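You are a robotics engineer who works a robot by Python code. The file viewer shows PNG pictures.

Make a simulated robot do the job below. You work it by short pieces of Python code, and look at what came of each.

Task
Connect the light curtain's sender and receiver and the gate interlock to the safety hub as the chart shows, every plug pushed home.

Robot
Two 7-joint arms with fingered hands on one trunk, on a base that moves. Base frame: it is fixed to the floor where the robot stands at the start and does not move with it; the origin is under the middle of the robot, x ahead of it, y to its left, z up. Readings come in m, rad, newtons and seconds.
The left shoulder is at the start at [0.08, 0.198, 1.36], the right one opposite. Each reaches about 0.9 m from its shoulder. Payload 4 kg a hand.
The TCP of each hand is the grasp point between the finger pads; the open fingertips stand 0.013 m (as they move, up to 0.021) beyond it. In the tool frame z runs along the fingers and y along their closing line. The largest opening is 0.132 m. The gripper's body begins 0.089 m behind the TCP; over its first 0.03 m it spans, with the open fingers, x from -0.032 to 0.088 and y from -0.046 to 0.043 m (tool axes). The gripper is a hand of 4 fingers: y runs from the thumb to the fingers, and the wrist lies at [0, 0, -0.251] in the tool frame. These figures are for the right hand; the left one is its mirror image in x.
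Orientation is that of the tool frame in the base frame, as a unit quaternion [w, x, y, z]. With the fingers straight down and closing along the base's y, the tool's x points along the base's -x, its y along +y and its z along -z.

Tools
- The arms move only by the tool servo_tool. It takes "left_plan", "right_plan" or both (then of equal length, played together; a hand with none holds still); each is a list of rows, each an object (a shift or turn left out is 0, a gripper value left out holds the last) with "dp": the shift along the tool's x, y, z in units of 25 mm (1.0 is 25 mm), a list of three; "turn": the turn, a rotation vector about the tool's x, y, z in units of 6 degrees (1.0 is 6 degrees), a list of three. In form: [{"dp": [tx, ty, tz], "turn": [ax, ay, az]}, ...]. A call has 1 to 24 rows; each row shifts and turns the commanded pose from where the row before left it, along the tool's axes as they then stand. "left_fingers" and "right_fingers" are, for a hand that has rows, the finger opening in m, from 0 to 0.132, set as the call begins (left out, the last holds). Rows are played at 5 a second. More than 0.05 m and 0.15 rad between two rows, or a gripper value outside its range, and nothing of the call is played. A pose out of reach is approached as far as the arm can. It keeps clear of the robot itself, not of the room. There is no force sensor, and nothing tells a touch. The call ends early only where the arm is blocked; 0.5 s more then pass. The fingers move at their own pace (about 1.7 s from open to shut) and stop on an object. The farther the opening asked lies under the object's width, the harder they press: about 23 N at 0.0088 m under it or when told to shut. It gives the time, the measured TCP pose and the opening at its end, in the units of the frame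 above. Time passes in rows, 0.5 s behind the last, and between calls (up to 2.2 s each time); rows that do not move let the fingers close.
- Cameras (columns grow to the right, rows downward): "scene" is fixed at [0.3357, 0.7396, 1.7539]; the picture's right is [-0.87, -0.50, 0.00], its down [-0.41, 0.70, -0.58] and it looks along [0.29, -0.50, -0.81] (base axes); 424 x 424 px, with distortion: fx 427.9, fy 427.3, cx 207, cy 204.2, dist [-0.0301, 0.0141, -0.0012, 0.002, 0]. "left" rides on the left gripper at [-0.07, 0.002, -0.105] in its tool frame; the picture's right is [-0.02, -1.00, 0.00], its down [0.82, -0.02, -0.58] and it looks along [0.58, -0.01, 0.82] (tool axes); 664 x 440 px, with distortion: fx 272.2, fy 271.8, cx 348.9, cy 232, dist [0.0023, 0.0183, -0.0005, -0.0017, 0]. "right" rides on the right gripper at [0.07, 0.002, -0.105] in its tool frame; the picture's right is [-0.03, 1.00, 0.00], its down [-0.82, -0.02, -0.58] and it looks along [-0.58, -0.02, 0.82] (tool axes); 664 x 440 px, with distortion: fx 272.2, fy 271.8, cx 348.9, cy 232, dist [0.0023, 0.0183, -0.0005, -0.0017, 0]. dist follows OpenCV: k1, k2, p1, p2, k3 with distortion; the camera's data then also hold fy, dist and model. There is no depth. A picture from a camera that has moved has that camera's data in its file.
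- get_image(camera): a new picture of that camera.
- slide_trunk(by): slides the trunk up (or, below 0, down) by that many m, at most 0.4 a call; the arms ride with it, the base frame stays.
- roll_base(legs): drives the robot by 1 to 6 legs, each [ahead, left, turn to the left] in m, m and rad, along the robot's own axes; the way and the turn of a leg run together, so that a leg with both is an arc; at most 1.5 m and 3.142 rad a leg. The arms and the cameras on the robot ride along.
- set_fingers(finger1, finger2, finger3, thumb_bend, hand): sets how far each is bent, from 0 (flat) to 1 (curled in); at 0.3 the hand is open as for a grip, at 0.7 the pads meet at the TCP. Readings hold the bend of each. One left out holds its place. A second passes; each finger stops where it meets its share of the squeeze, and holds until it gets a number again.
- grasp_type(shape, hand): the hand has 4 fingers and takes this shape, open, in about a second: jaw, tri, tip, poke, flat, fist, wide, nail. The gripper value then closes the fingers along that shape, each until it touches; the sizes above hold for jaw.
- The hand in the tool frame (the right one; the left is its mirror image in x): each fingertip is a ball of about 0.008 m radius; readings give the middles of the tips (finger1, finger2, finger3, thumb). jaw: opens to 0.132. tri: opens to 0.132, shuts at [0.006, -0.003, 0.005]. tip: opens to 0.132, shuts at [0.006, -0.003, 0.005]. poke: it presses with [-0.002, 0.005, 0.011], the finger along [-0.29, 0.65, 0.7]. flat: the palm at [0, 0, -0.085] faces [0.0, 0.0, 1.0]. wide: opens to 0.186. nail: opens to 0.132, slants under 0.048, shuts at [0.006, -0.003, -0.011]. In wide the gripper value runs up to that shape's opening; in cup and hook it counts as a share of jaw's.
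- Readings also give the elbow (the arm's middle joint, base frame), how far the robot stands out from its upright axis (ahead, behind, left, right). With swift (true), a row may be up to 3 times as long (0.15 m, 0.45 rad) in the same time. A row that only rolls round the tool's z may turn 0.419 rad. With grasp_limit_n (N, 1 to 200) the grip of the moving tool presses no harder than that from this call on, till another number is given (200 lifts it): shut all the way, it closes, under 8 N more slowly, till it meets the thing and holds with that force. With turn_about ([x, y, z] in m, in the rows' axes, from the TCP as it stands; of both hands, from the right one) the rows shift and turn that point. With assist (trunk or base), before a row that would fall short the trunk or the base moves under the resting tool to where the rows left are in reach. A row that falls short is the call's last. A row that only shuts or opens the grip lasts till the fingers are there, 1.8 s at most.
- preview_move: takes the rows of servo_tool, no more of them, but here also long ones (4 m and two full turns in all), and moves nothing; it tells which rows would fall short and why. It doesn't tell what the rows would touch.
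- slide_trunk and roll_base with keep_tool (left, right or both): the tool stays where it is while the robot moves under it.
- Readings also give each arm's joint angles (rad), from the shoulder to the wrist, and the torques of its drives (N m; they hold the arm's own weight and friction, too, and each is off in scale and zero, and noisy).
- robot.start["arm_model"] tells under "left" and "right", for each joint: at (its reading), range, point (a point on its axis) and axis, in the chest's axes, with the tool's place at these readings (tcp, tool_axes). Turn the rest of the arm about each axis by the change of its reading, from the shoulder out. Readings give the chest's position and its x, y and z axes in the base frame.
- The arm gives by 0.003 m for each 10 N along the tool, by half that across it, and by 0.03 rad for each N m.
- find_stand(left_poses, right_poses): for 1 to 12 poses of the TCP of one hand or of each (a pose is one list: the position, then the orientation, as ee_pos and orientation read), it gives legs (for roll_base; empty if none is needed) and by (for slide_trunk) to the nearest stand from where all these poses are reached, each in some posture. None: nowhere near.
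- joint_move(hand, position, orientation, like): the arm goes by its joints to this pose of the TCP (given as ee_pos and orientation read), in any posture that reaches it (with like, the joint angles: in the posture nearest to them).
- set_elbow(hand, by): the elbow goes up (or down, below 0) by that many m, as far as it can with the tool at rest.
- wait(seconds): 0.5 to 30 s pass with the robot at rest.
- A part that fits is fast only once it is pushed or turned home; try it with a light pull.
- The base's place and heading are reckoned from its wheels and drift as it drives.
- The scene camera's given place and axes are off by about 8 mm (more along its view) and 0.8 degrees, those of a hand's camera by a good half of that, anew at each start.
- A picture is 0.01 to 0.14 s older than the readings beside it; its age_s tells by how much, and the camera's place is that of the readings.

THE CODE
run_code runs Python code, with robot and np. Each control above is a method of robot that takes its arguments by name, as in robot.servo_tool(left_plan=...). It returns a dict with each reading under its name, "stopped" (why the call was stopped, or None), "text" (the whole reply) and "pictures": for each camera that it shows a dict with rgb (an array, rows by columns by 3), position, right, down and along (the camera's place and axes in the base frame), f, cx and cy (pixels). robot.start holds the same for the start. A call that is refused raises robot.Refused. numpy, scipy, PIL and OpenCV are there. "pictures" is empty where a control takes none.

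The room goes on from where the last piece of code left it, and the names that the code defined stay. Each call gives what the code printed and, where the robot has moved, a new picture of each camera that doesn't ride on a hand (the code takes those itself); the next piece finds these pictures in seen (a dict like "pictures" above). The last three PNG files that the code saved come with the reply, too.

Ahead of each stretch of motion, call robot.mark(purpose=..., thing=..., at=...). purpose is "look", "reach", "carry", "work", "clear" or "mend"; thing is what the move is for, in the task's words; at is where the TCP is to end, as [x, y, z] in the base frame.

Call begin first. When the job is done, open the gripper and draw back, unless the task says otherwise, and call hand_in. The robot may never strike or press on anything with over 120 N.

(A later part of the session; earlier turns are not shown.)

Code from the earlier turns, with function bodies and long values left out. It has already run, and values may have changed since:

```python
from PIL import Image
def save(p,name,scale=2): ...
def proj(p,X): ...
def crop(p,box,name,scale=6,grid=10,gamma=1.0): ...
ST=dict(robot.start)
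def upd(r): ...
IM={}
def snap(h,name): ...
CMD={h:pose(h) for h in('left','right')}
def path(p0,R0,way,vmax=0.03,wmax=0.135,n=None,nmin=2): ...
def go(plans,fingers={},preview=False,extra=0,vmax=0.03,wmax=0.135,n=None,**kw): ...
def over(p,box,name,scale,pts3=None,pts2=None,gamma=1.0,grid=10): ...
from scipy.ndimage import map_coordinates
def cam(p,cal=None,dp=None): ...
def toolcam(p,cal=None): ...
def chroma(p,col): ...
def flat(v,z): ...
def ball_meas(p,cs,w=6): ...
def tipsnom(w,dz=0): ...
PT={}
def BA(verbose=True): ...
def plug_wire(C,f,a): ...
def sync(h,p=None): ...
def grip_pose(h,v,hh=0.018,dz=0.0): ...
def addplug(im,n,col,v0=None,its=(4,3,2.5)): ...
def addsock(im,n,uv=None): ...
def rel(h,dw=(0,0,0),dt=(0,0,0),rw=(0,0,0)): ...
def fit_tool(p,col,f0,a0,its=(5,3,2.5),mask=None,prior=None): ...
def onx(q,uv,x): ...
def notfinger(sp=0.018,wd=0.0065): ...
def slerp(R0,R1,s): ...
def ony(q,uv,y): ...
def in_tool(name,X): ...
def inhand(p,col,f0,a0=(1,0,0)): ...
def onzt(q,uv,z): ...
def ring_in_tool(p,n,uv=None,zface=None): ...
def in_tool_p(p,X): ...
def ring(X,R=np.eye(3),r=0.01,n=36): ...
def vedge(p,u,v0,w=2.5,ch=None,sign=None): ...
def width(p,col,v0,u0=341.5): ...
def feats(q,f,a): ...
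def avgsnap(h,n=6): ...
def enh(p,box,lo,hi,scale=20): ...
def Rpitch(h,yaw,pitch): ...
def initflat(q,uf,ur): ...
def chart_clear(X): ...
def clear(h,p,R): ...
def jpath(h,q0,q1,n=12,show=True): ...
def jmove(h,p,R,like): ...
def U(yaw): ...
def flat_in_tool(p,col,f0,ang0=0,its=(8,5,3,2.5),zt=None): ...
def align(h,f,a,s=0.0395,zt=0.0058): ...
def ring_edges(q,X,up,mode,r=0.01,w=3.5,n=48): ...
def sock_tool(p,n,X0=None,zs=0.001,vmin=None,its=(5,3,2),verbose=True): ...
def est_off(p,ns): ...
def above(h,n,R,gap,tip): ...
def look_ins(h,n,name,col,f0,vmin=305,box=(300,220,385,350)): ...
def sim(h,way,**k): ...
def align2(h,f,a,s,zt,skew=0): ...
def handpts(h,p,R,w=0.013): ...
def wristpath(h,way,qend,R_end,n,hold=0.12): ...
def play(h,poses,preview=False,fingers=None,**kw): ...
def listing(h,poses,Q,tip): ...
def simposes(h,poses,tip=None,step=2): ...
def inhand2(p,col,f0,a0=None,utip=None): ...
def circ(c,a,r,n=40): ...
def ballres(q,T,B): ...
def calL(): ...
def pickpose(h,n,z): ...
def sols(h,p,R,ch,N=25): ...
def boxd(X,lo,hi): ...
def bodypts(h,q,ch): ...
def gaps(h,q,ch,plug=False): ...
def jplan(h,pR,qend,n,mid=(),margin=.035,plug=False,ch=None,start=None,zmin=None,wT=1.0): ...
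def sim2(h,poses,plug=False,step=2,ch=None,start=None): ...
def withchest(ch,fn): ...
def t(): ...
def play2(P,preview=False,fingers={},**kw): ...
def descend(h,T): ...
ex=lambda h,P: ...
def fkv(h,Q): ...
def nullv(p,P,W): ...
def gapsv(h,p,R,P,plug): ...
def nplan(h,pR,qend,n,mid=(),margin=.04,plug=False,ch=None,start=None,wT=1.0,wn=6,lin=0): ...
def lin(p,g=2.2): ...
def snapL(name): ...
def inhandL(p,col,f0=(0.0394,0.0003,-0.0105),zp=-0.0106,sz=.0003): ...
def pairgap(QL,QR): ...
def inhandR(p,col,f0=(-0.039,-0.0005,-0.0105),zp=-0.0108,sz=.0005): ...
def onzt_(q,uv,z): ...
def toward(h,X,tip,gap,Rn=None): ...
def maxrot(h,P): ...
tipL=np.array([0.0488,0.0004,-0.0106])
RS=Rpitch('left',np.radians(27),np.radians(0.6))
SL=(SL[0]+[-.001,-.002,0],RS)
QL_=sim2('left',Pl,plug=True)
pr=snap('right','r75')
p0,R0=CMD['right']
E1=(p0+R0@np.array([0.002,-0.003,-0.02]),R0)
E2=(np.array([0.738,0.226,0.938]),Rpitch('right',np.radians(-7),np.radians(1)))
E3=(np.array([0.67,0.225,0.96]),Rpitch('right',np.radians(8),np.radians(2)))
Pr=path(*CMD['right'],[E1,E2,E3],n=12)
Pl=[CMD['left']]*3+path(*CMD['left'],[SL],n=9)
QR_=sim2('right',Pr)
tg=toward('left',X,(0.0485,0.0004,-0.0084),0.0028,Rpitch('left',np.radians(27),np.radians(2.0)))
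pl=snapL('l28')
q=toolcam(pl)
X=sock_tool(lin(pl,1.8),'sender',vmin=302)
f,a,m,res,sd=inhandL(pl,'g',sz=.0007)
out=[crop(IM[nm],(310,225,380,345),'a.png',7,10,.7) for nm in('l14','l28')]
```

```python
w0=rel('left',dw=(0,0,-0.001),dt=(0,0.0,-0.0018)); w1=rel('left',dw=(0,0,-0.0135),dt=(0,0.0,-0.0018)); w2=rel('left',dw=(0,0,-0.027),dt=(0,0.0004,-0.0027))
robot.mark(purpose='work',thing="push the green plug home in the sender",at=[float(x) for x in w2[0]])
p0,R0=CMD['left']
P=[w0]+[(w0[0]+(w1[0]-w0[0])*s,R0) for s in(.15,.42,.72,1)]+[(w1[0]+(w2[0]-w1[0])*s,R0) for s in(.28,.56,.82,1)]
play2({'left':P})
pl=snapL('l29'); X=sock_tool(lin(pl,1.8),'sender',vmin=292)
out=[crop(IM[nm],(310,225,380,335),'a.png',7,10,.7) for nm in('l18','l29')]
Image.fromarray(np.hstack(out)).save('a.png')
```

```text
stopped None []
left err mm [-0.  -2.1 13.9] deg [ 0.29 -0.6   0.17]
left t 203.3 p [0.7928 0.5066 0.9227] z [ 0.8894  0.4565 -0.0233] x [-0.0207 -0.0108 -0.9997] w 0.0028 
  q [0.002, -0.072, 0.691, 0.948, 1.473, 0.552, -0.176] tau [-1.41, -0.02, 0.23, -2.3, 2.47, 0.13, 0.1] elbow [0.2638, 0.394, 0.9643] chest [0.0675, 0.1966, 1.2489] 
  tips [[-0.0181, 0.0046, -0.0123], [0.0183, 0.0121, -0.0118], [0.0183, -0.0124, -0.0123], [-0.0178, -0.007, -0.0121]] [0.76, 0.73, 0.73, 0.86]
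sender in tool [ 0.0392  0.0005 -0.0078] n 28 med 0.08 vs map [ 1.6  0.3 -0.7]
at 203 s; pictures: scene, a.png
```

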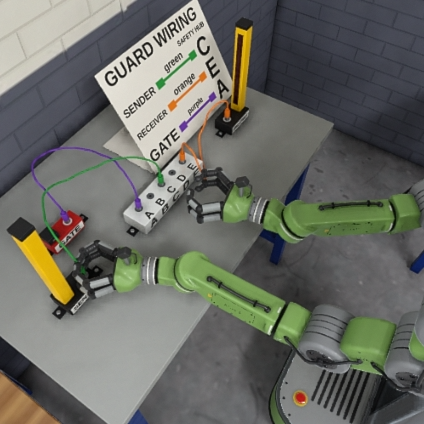

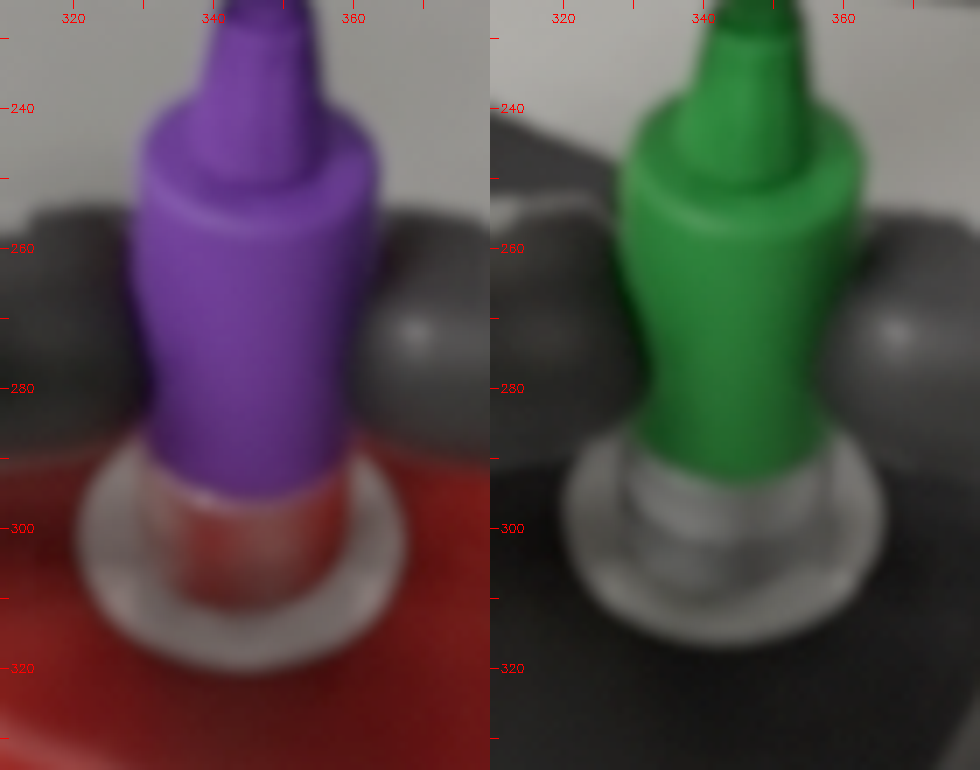

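```python
tg=rel('left',dw=(0,0,0.0172),dt=(0,-0.0003,0.0009))
robot.mark(purpose='work',thing="light pull on the green plug in the sender",at=[float(x) for x in tg[0]])
go({'left':[tg]},n=5,extra=1)
pl=snapL('l30'); X=sock_tool(lin(pl,1.8),'sender',vmin=292)
out=[crop(IM[nm],(310,225,380,335),'a.png',7,10,.7) for nm in('l29','l30')]
Image.fromarray(np.hstack(out)).save('a.png')
```

```text
left err mm [-1.7  0.  -1.8] deg [0.   0.25 0.07]
left t 204.6 p [0.7921 0.5088 0.9241] z [ 0.8898  0.4548 -0.0388] x [-0.0355 -0.0158 -0.9992] w 0.0027 
  q [0.002, -0.105, 0.742, 0.942, 1.527, 0.555, -0.234] tau [-0.13, 19.11, 11.57, 7.05, -1.43, -0.24, 0.15] elbow [0.2599, 0.394, 0.9686] chest [0.0722, 0.1974, 1.249] 
  tips [[-0.0181, 0.0046, -0.0123], [0.0183, 0.0121, -0.0118], [0.0183, -0.0124, -0.0123], [-0.0178, -0.007, -0.0121]] [0.76, 0.73, 0.73, 0.86]
sender in tool [ 0.0402 -0.     -0.0079] n 30 med 0.06 vs map [ 1.2 -0.5 -1.3]
at 205 s; pictures: scene, a.png
```

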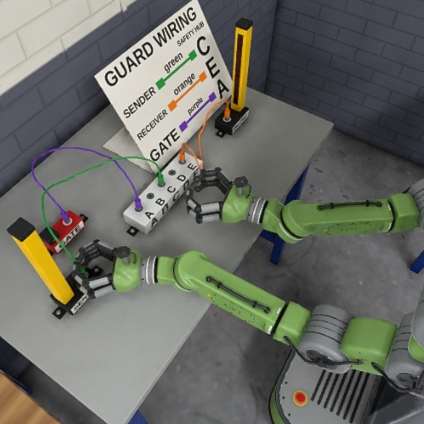

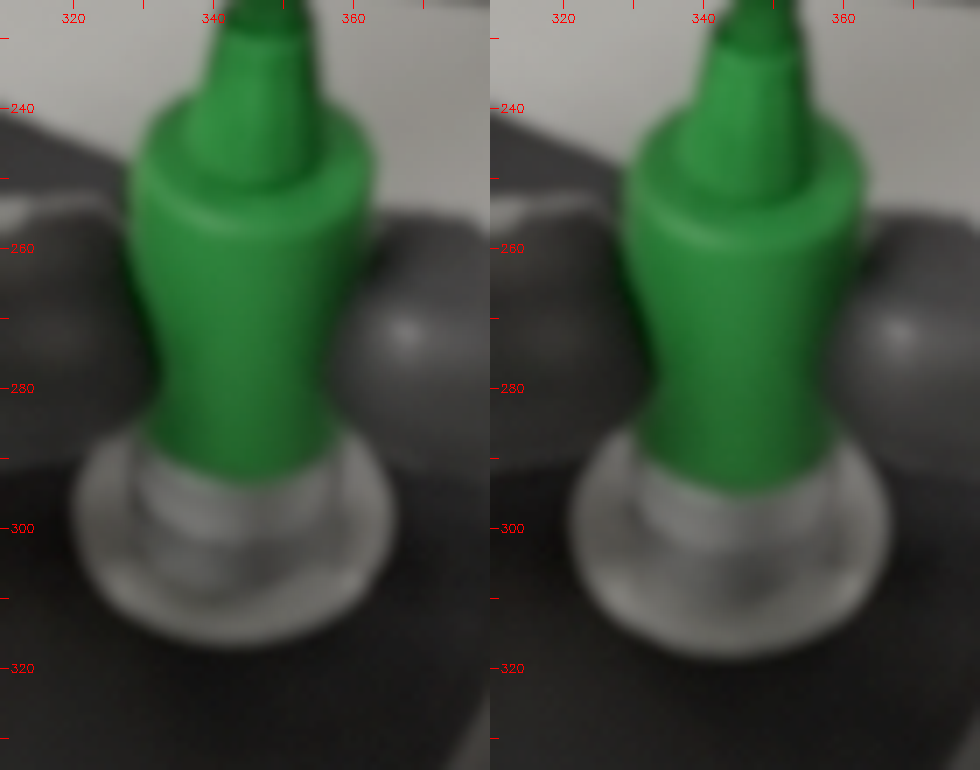

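```python
tg=rel('left',dw=(0,0,-0.0025))
end=tg[0]+tg[1]@np.array([-0.02,-0.004,-0.06])
robot.mark(purpose='clear',thing="green plug in the sender",at=[float(x) for x in end])
go({'left':[tg]},{'left':0.0225},n=1,extra=3)
go({'left':[rel('left',dt=(-0.004,-0.001,-0.024)),rel('left',dt=(-0.02,-0.003,-0.06))]},n=5)
pl=snapL('l31'); pr=snap('right','r76'); pr['rgb']=avgsnap('right',4)['rgb']; save(pl,'a.png'); save(pr,'b.png')
```

```text
left err mm [-1.5  0.1  1.1] deg [0.14 0.04 0.17]
left t 205.7 p [0.7923 0.5089 0.9245] z [ 0.8891  0.4564 -0.0343] x [-0.0317 -0.0135 -0.9994] w 0.0235 
  q [0.002, -0.098, 0.733, 0.942, 1.518, 0.553, -0.225] tau [0.14, 16.02, 10.22, 6.13, -0.71, -0.27, 0.06] elbow [0.2652, 0.396, 0.9692] chest [0.0704, 0.197, 1.2487] 
  tips [[-0.0185, 0.0189, -0.0112], [0.0181, 0.0202, -0.011], [0.0186, -0.0195, -0.0111], [-0.0194, -0.02, -0.0114]] [0.69, 0.68, 0.68, 0.52]
left err mm [-2.7 -0.6  1.5] deg [0.2  0.13 0.07]
left t 207.2 p [0.7396 0.4786 0.947 ] z [ 0.8899  0.4549 -0.0354] x [-0.0334 -0.0124 -0.9994] w 0.0235 
  q [-0.077, -0.363, 0.916, 1.101, 1.599, 0.658, -0.384] tau [-0.33, 12.55, 10.26, 5.92, -0.97, -0.32, 0.11] elbow [0.2065, 0.3881, 0.9703] chest [0.07, 0.1968, 1.2486] 
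  tips [[-0.0185, 0.0189, -0.0112], [0.0175, 0.0186, -0.0105], [0.0179, -0.0189, -0.0117], [-0.0189, -0.018, -0.0105]] [0.69, 0.69, 0.69, 0.53]
at 207 s; pictures: scene, a.png, b.png
```

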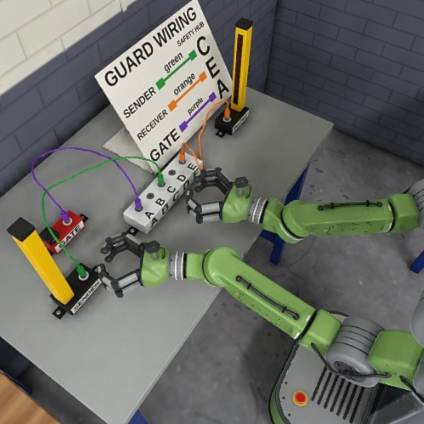

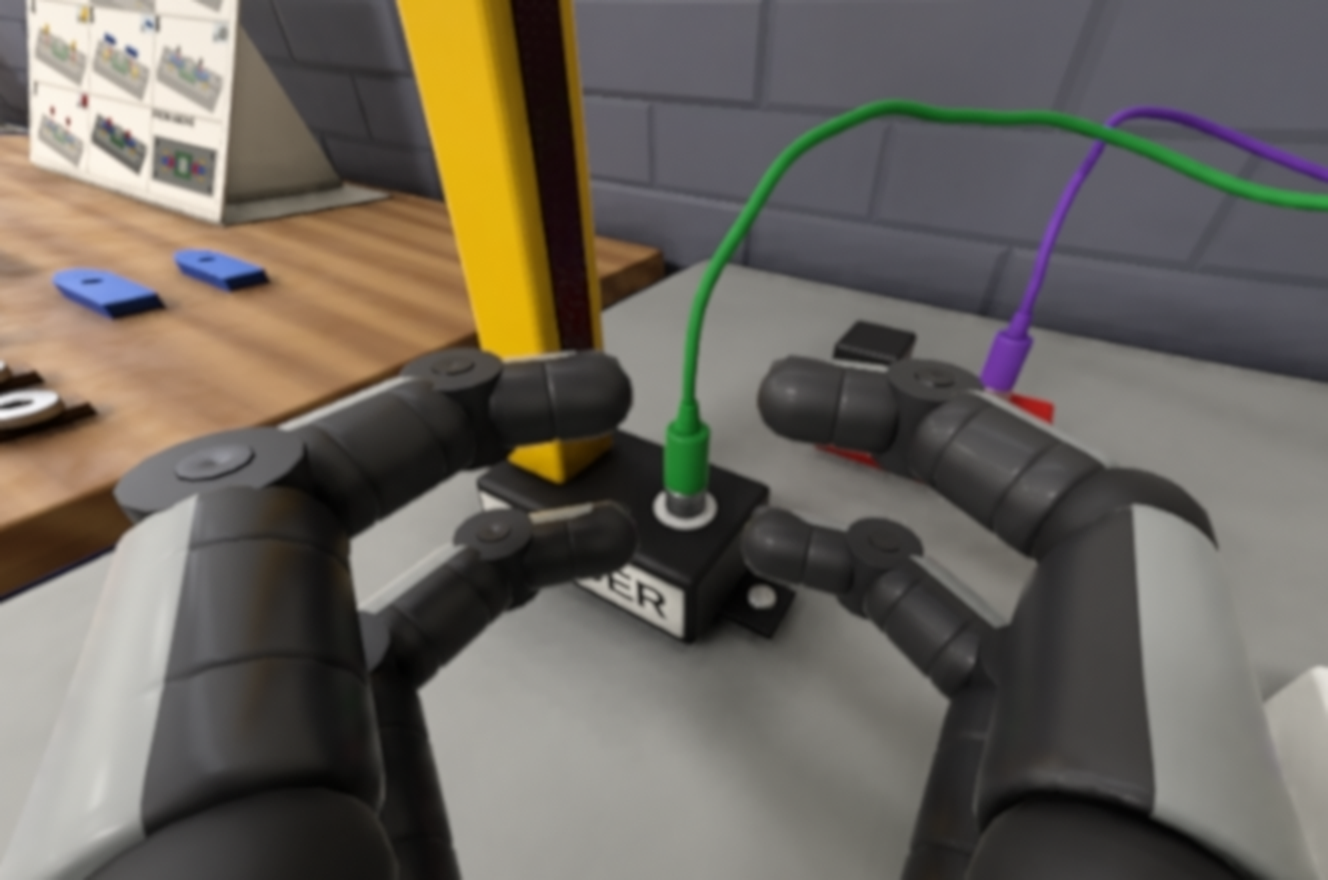

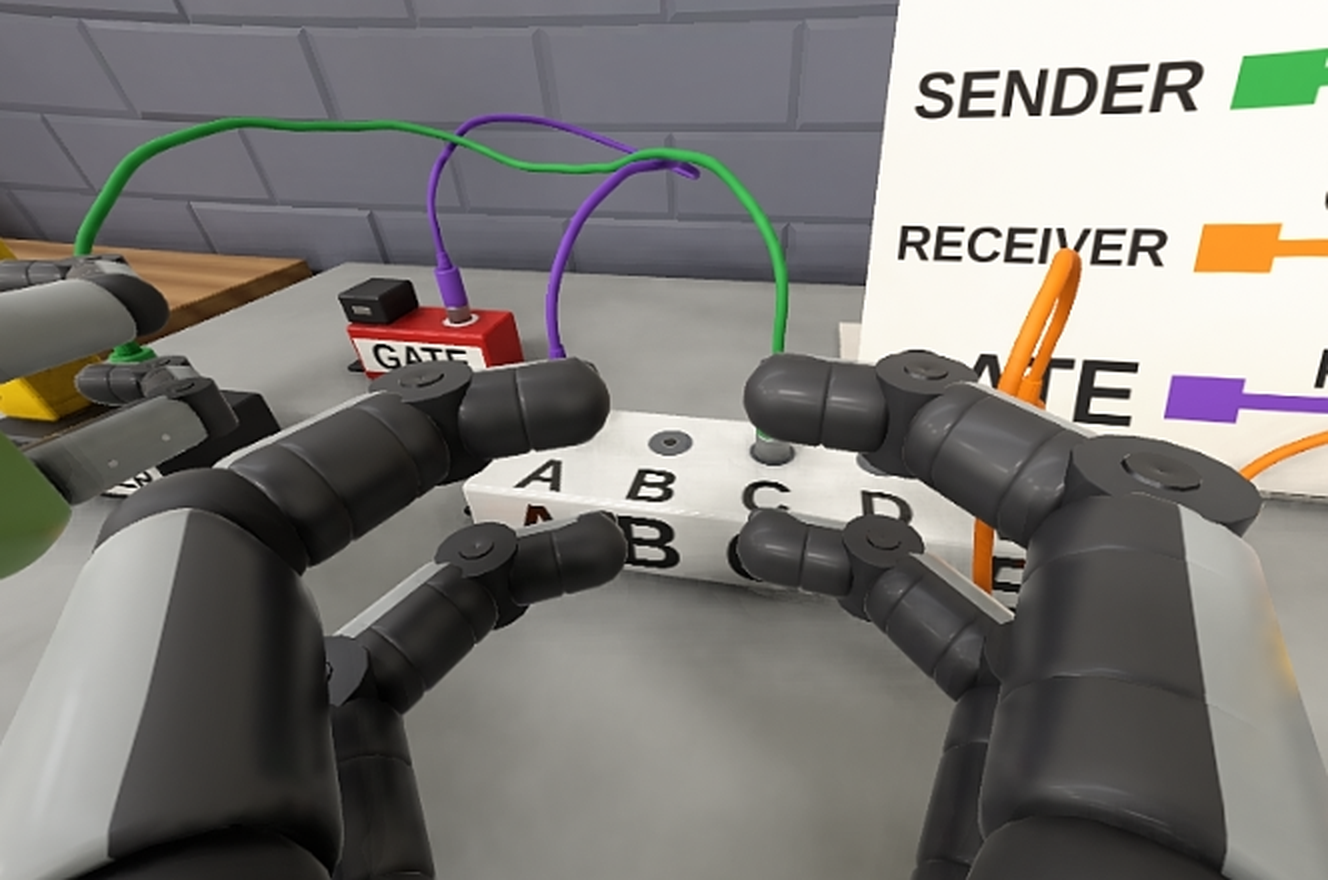

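```python
robot.mark(purpose='clear',thing="the wired safety hub, light curtain and gate interlock",at=[0.59,0.222,1.0])
r=upd(robot.roll_base(legs=[[-0.07,0,0]])); print(r['stopped'],ST['robot x, y, heading'])
sync('left'); sync('right')
TLf=rel('left',dw=(-0.01,0,0.03)); TRf=rel('right',dw=(-0.005,-0.015,0.03))
print(sim2('left',path(*CMD['left'],[TLf],n=4),step=4)[-1].round(2)); print(sim2('right',path(*CMD['right'],[TRf],n=4),step=4)[-1].round(2))
go({'left':[TLf],'right':[TRf]},{'left':0.11,'right':0.11},n=6)
pl=snapL('l32'); pr=snap('right','r77'); pr['rgb']=avgsnap('right',4)['rgb']; save(pl,'a.png'); save(pr,'b.png')
```

```text
None [0.0034, 0.1949, -0.002]
[0.659 0.477 0.979] z [ 0.89  0.45 -0.04] x [-0.03 -0.01 -1.  ] [-0.09 -0.44  1.03  1.13  1.7   0.68 -0.51] j3x 0.008 table 0.087 0.00 
[-0.09 -0.44  1.03  1.13  1.7   0.68 -0.51]
[0.596 0.208 0.991] z [ 0.99  0.13 -0.04] x [0.04 0.01 1.  ] [-0.58 -0.78  1.46  0.94  1.62  0.52 -0.32] j3x -0.020 table 0.099 0.00 
[-0.58 -0.78  1.46  0.94  1.62  0.52 -0.32]
left err mm [-0.2 -0.2 -1. ] deg [-0.02  0.08  0.18]
left t 211.0 p [0.6585 0.4771 0.9778] z [ 0.889   0.4563 -0.0371] x [-0.0344 -0.0141 -0.9993] w 0.109 
  q [-0.082, -0.449, 1.028, 1.141, 1.688, 0.682, -0.503] tau [-0.09, 11.82, 10.1, 5.61, -0.89, -0.53, 0.13] elbow [0.1265, 0.3904, 0.9784] chest [0.0004, 0.1973, 1.2481] 
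  tips [[-0.0178, 0.0634, 0.0049], [0.018, 0.0626, 0.0061], [0.0182, -0.0631, 0.0061], [-0.0194, -0.0619, 0.0047]] [0.37, 0.37, 0.37, 0.38]
right err mm [0.6 0.2 0.5] deg [0.   0.   0.16]
right t 211.0 p [0.5966 0.2081 0.9911] z [ 0.9902  0.1354 -0.0355] x [0.0351 0.0052 0.9994] w 0.1094 
  q [-0.585, -0.778, 1.452, 0.948, 1.618, 0.524, -0.318] tau [-0.39, 6.92, 12.73, 7.07, -0.48, -0.22, 0.01] elbow [0.0911, 0.0072, 1.021] chest [0.0004, 0.1973, 1.2481] 
  tips [[0.0181, 0.0618, 0.0064], [-0.0178, 0.0612, 0.0058], [-0.0178, -0.0622, 0.0053], [0.0171, -0.0632, 0.0058]] [0.37, 0.37, 0.37, 0.37]
at 211 s; pictures: scene, a.png, b.png
```

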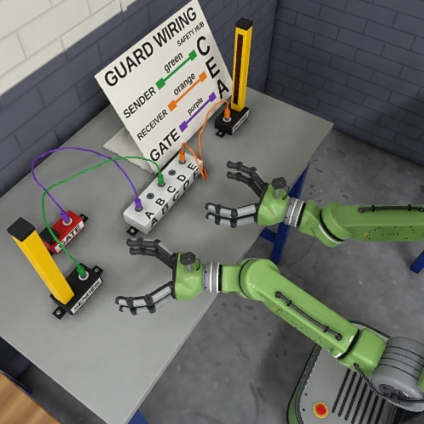

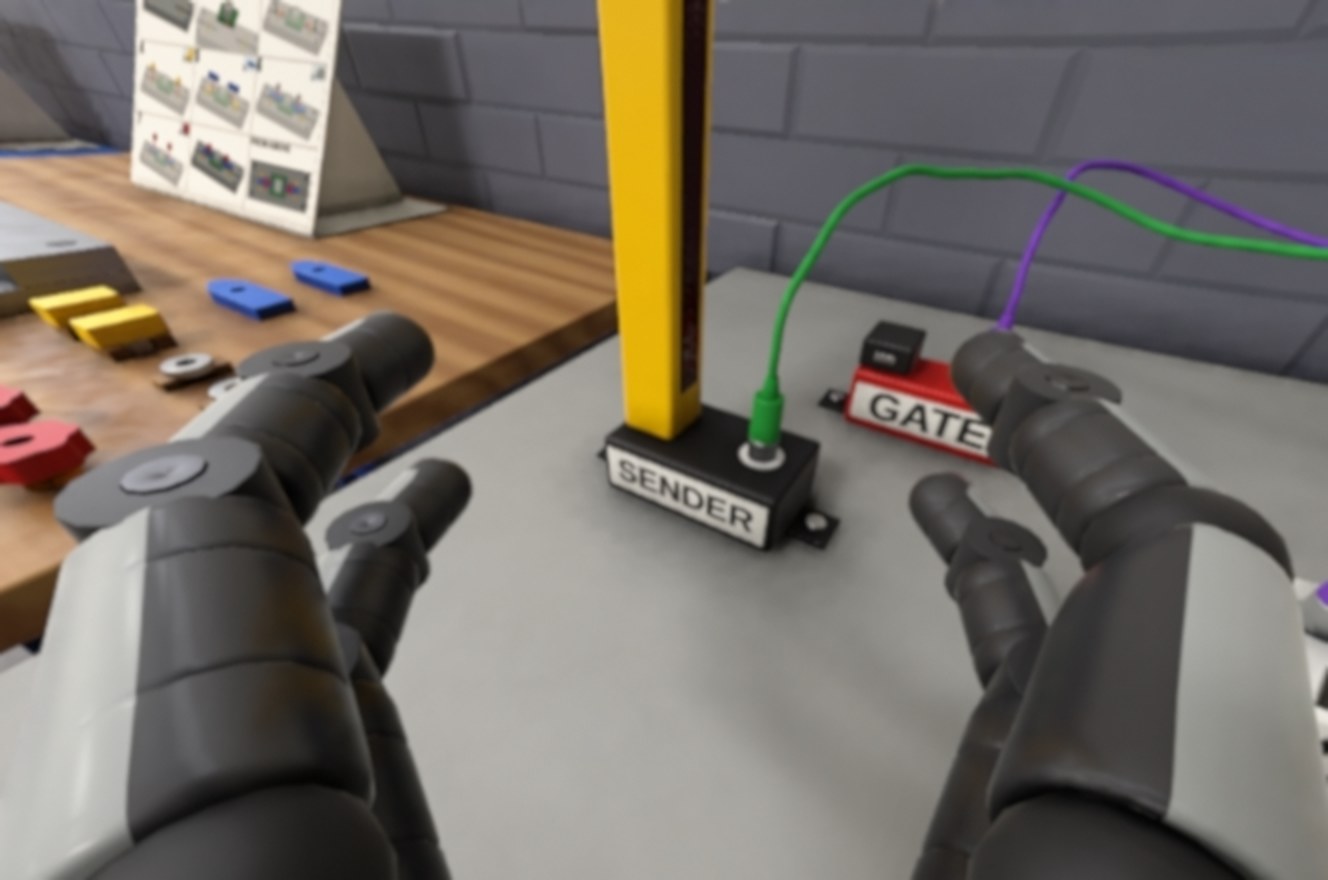

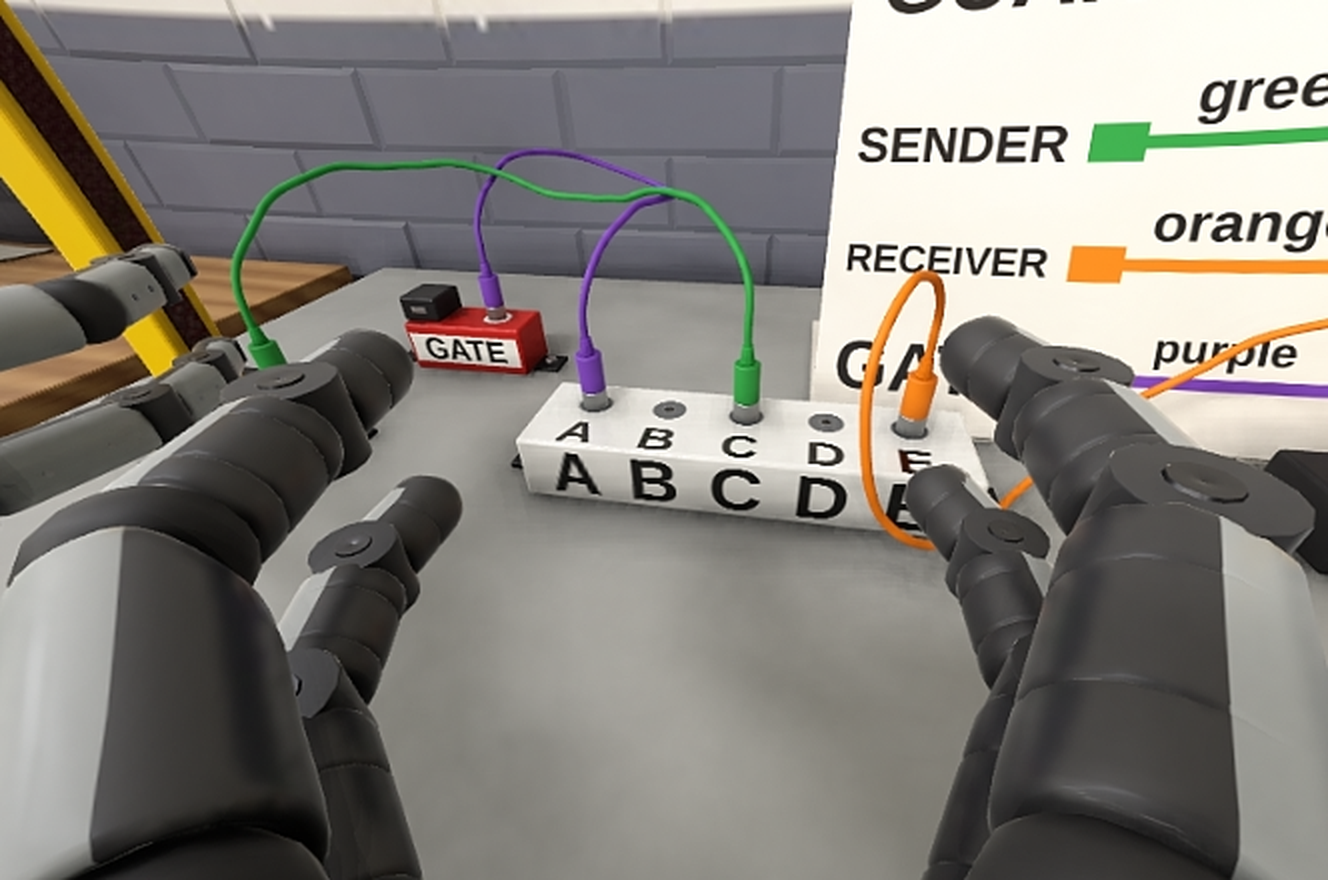

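```python
pr=avgsnap('right',10); pl=avgsnap('left',10); s=avgsnap('scene',12)
o=[crop(pr,(cx-16,cy-34,cx+16,cy+12),'a.png',8,0,.9) for cx,cy in((248,158),(297,201),(373,207),(456,214))]+[crop(pl,(365,193,397,239),'a.png',8,0,.8)]
Image.fromarray(np.hstack(o)).save('a.png')
o=[crop(s,(205,90,255,140),'b.png',10,0,.8),crop(IM['s17'],(205,90,255,140),'b.png',10,0,.8)]
Image.fromarray(np.hstack(o)).save('b.png')
Image.fromarray(np.hstack([crop(IM['s0'],(0,0,340,400),'c.png',2,0),crop(s,(0,0,340,400),'c.png',2,0)])).save('c.png')
# height of the colour edge over each socket (0.011 when home)
for p,n,col in((s,'recv','o'),(s,'sender','g'),(s,'gate','p'),(s,'A','p'),(s,'C','g'),(s,'E','o')):
    q=cam(p); Z=np.arange(0,.06,.0002); uv=proj(q,PT[n]+np.outer(Z,[0,0,1])); v=map_coordinates(chroma(q,col),[uv[:,1],uv[:,0]],order=1); hi=np.percentile(v,80)
    i=np.argmax(v[:175]>(hi+v[:20].min())/2); print(n,'colour starts %.1f mm'%(Z[i]*1000))
```

```text
recv colour starts 6.6 mm
sender colour starts 4.6 mm
gate colour starts 4.8 mm
A colour starts 4.6 mm
C colour starts 5.4 mm
E colour starts 5.0 mm
at 211 s; pictures: a.png, b.png, c.png
```

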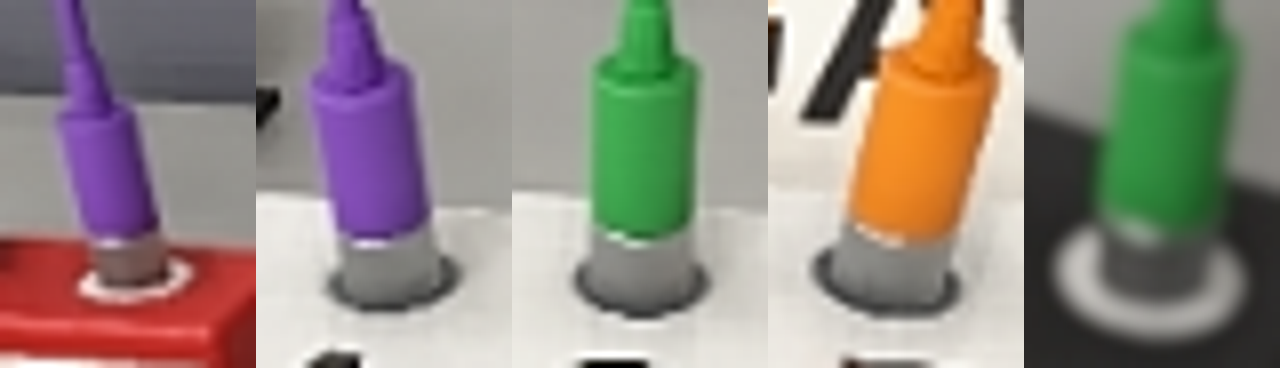

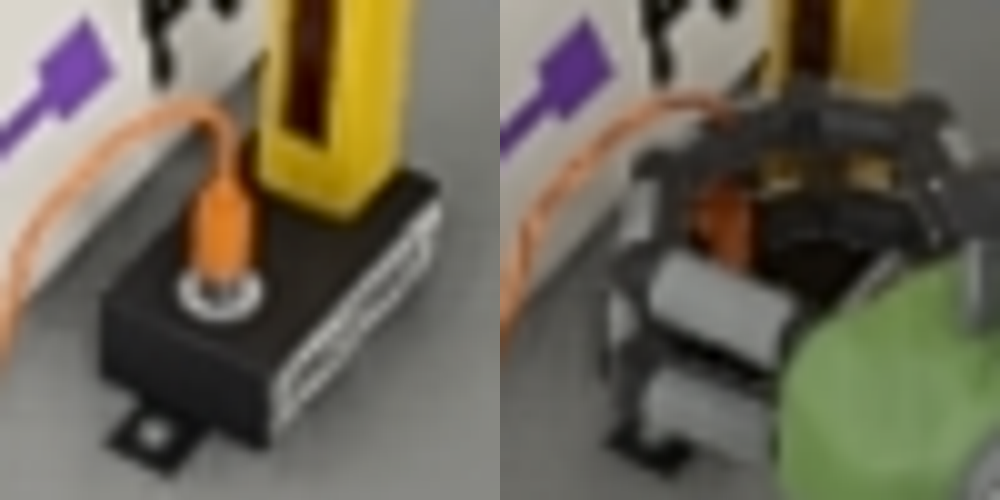

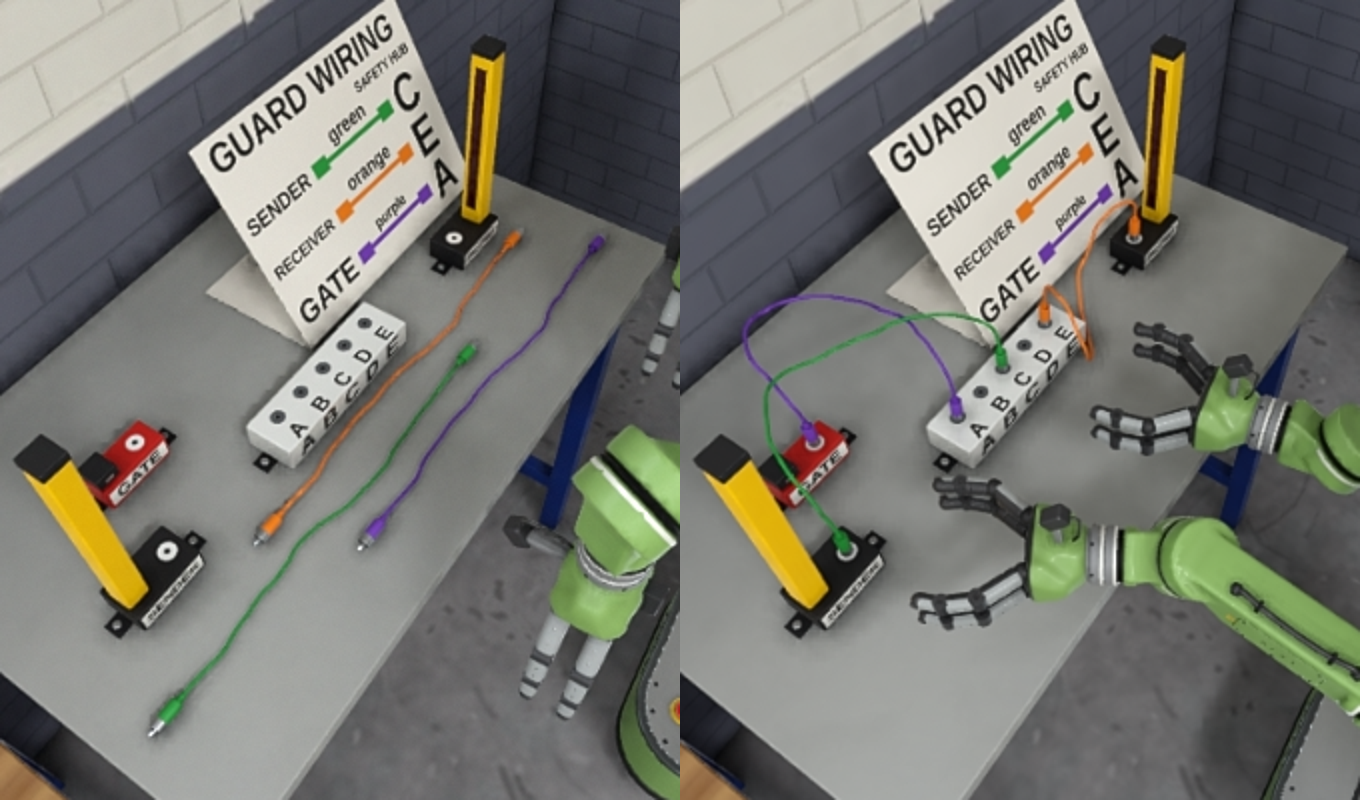

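Request:
hand_in()

```text
Handed in.
```

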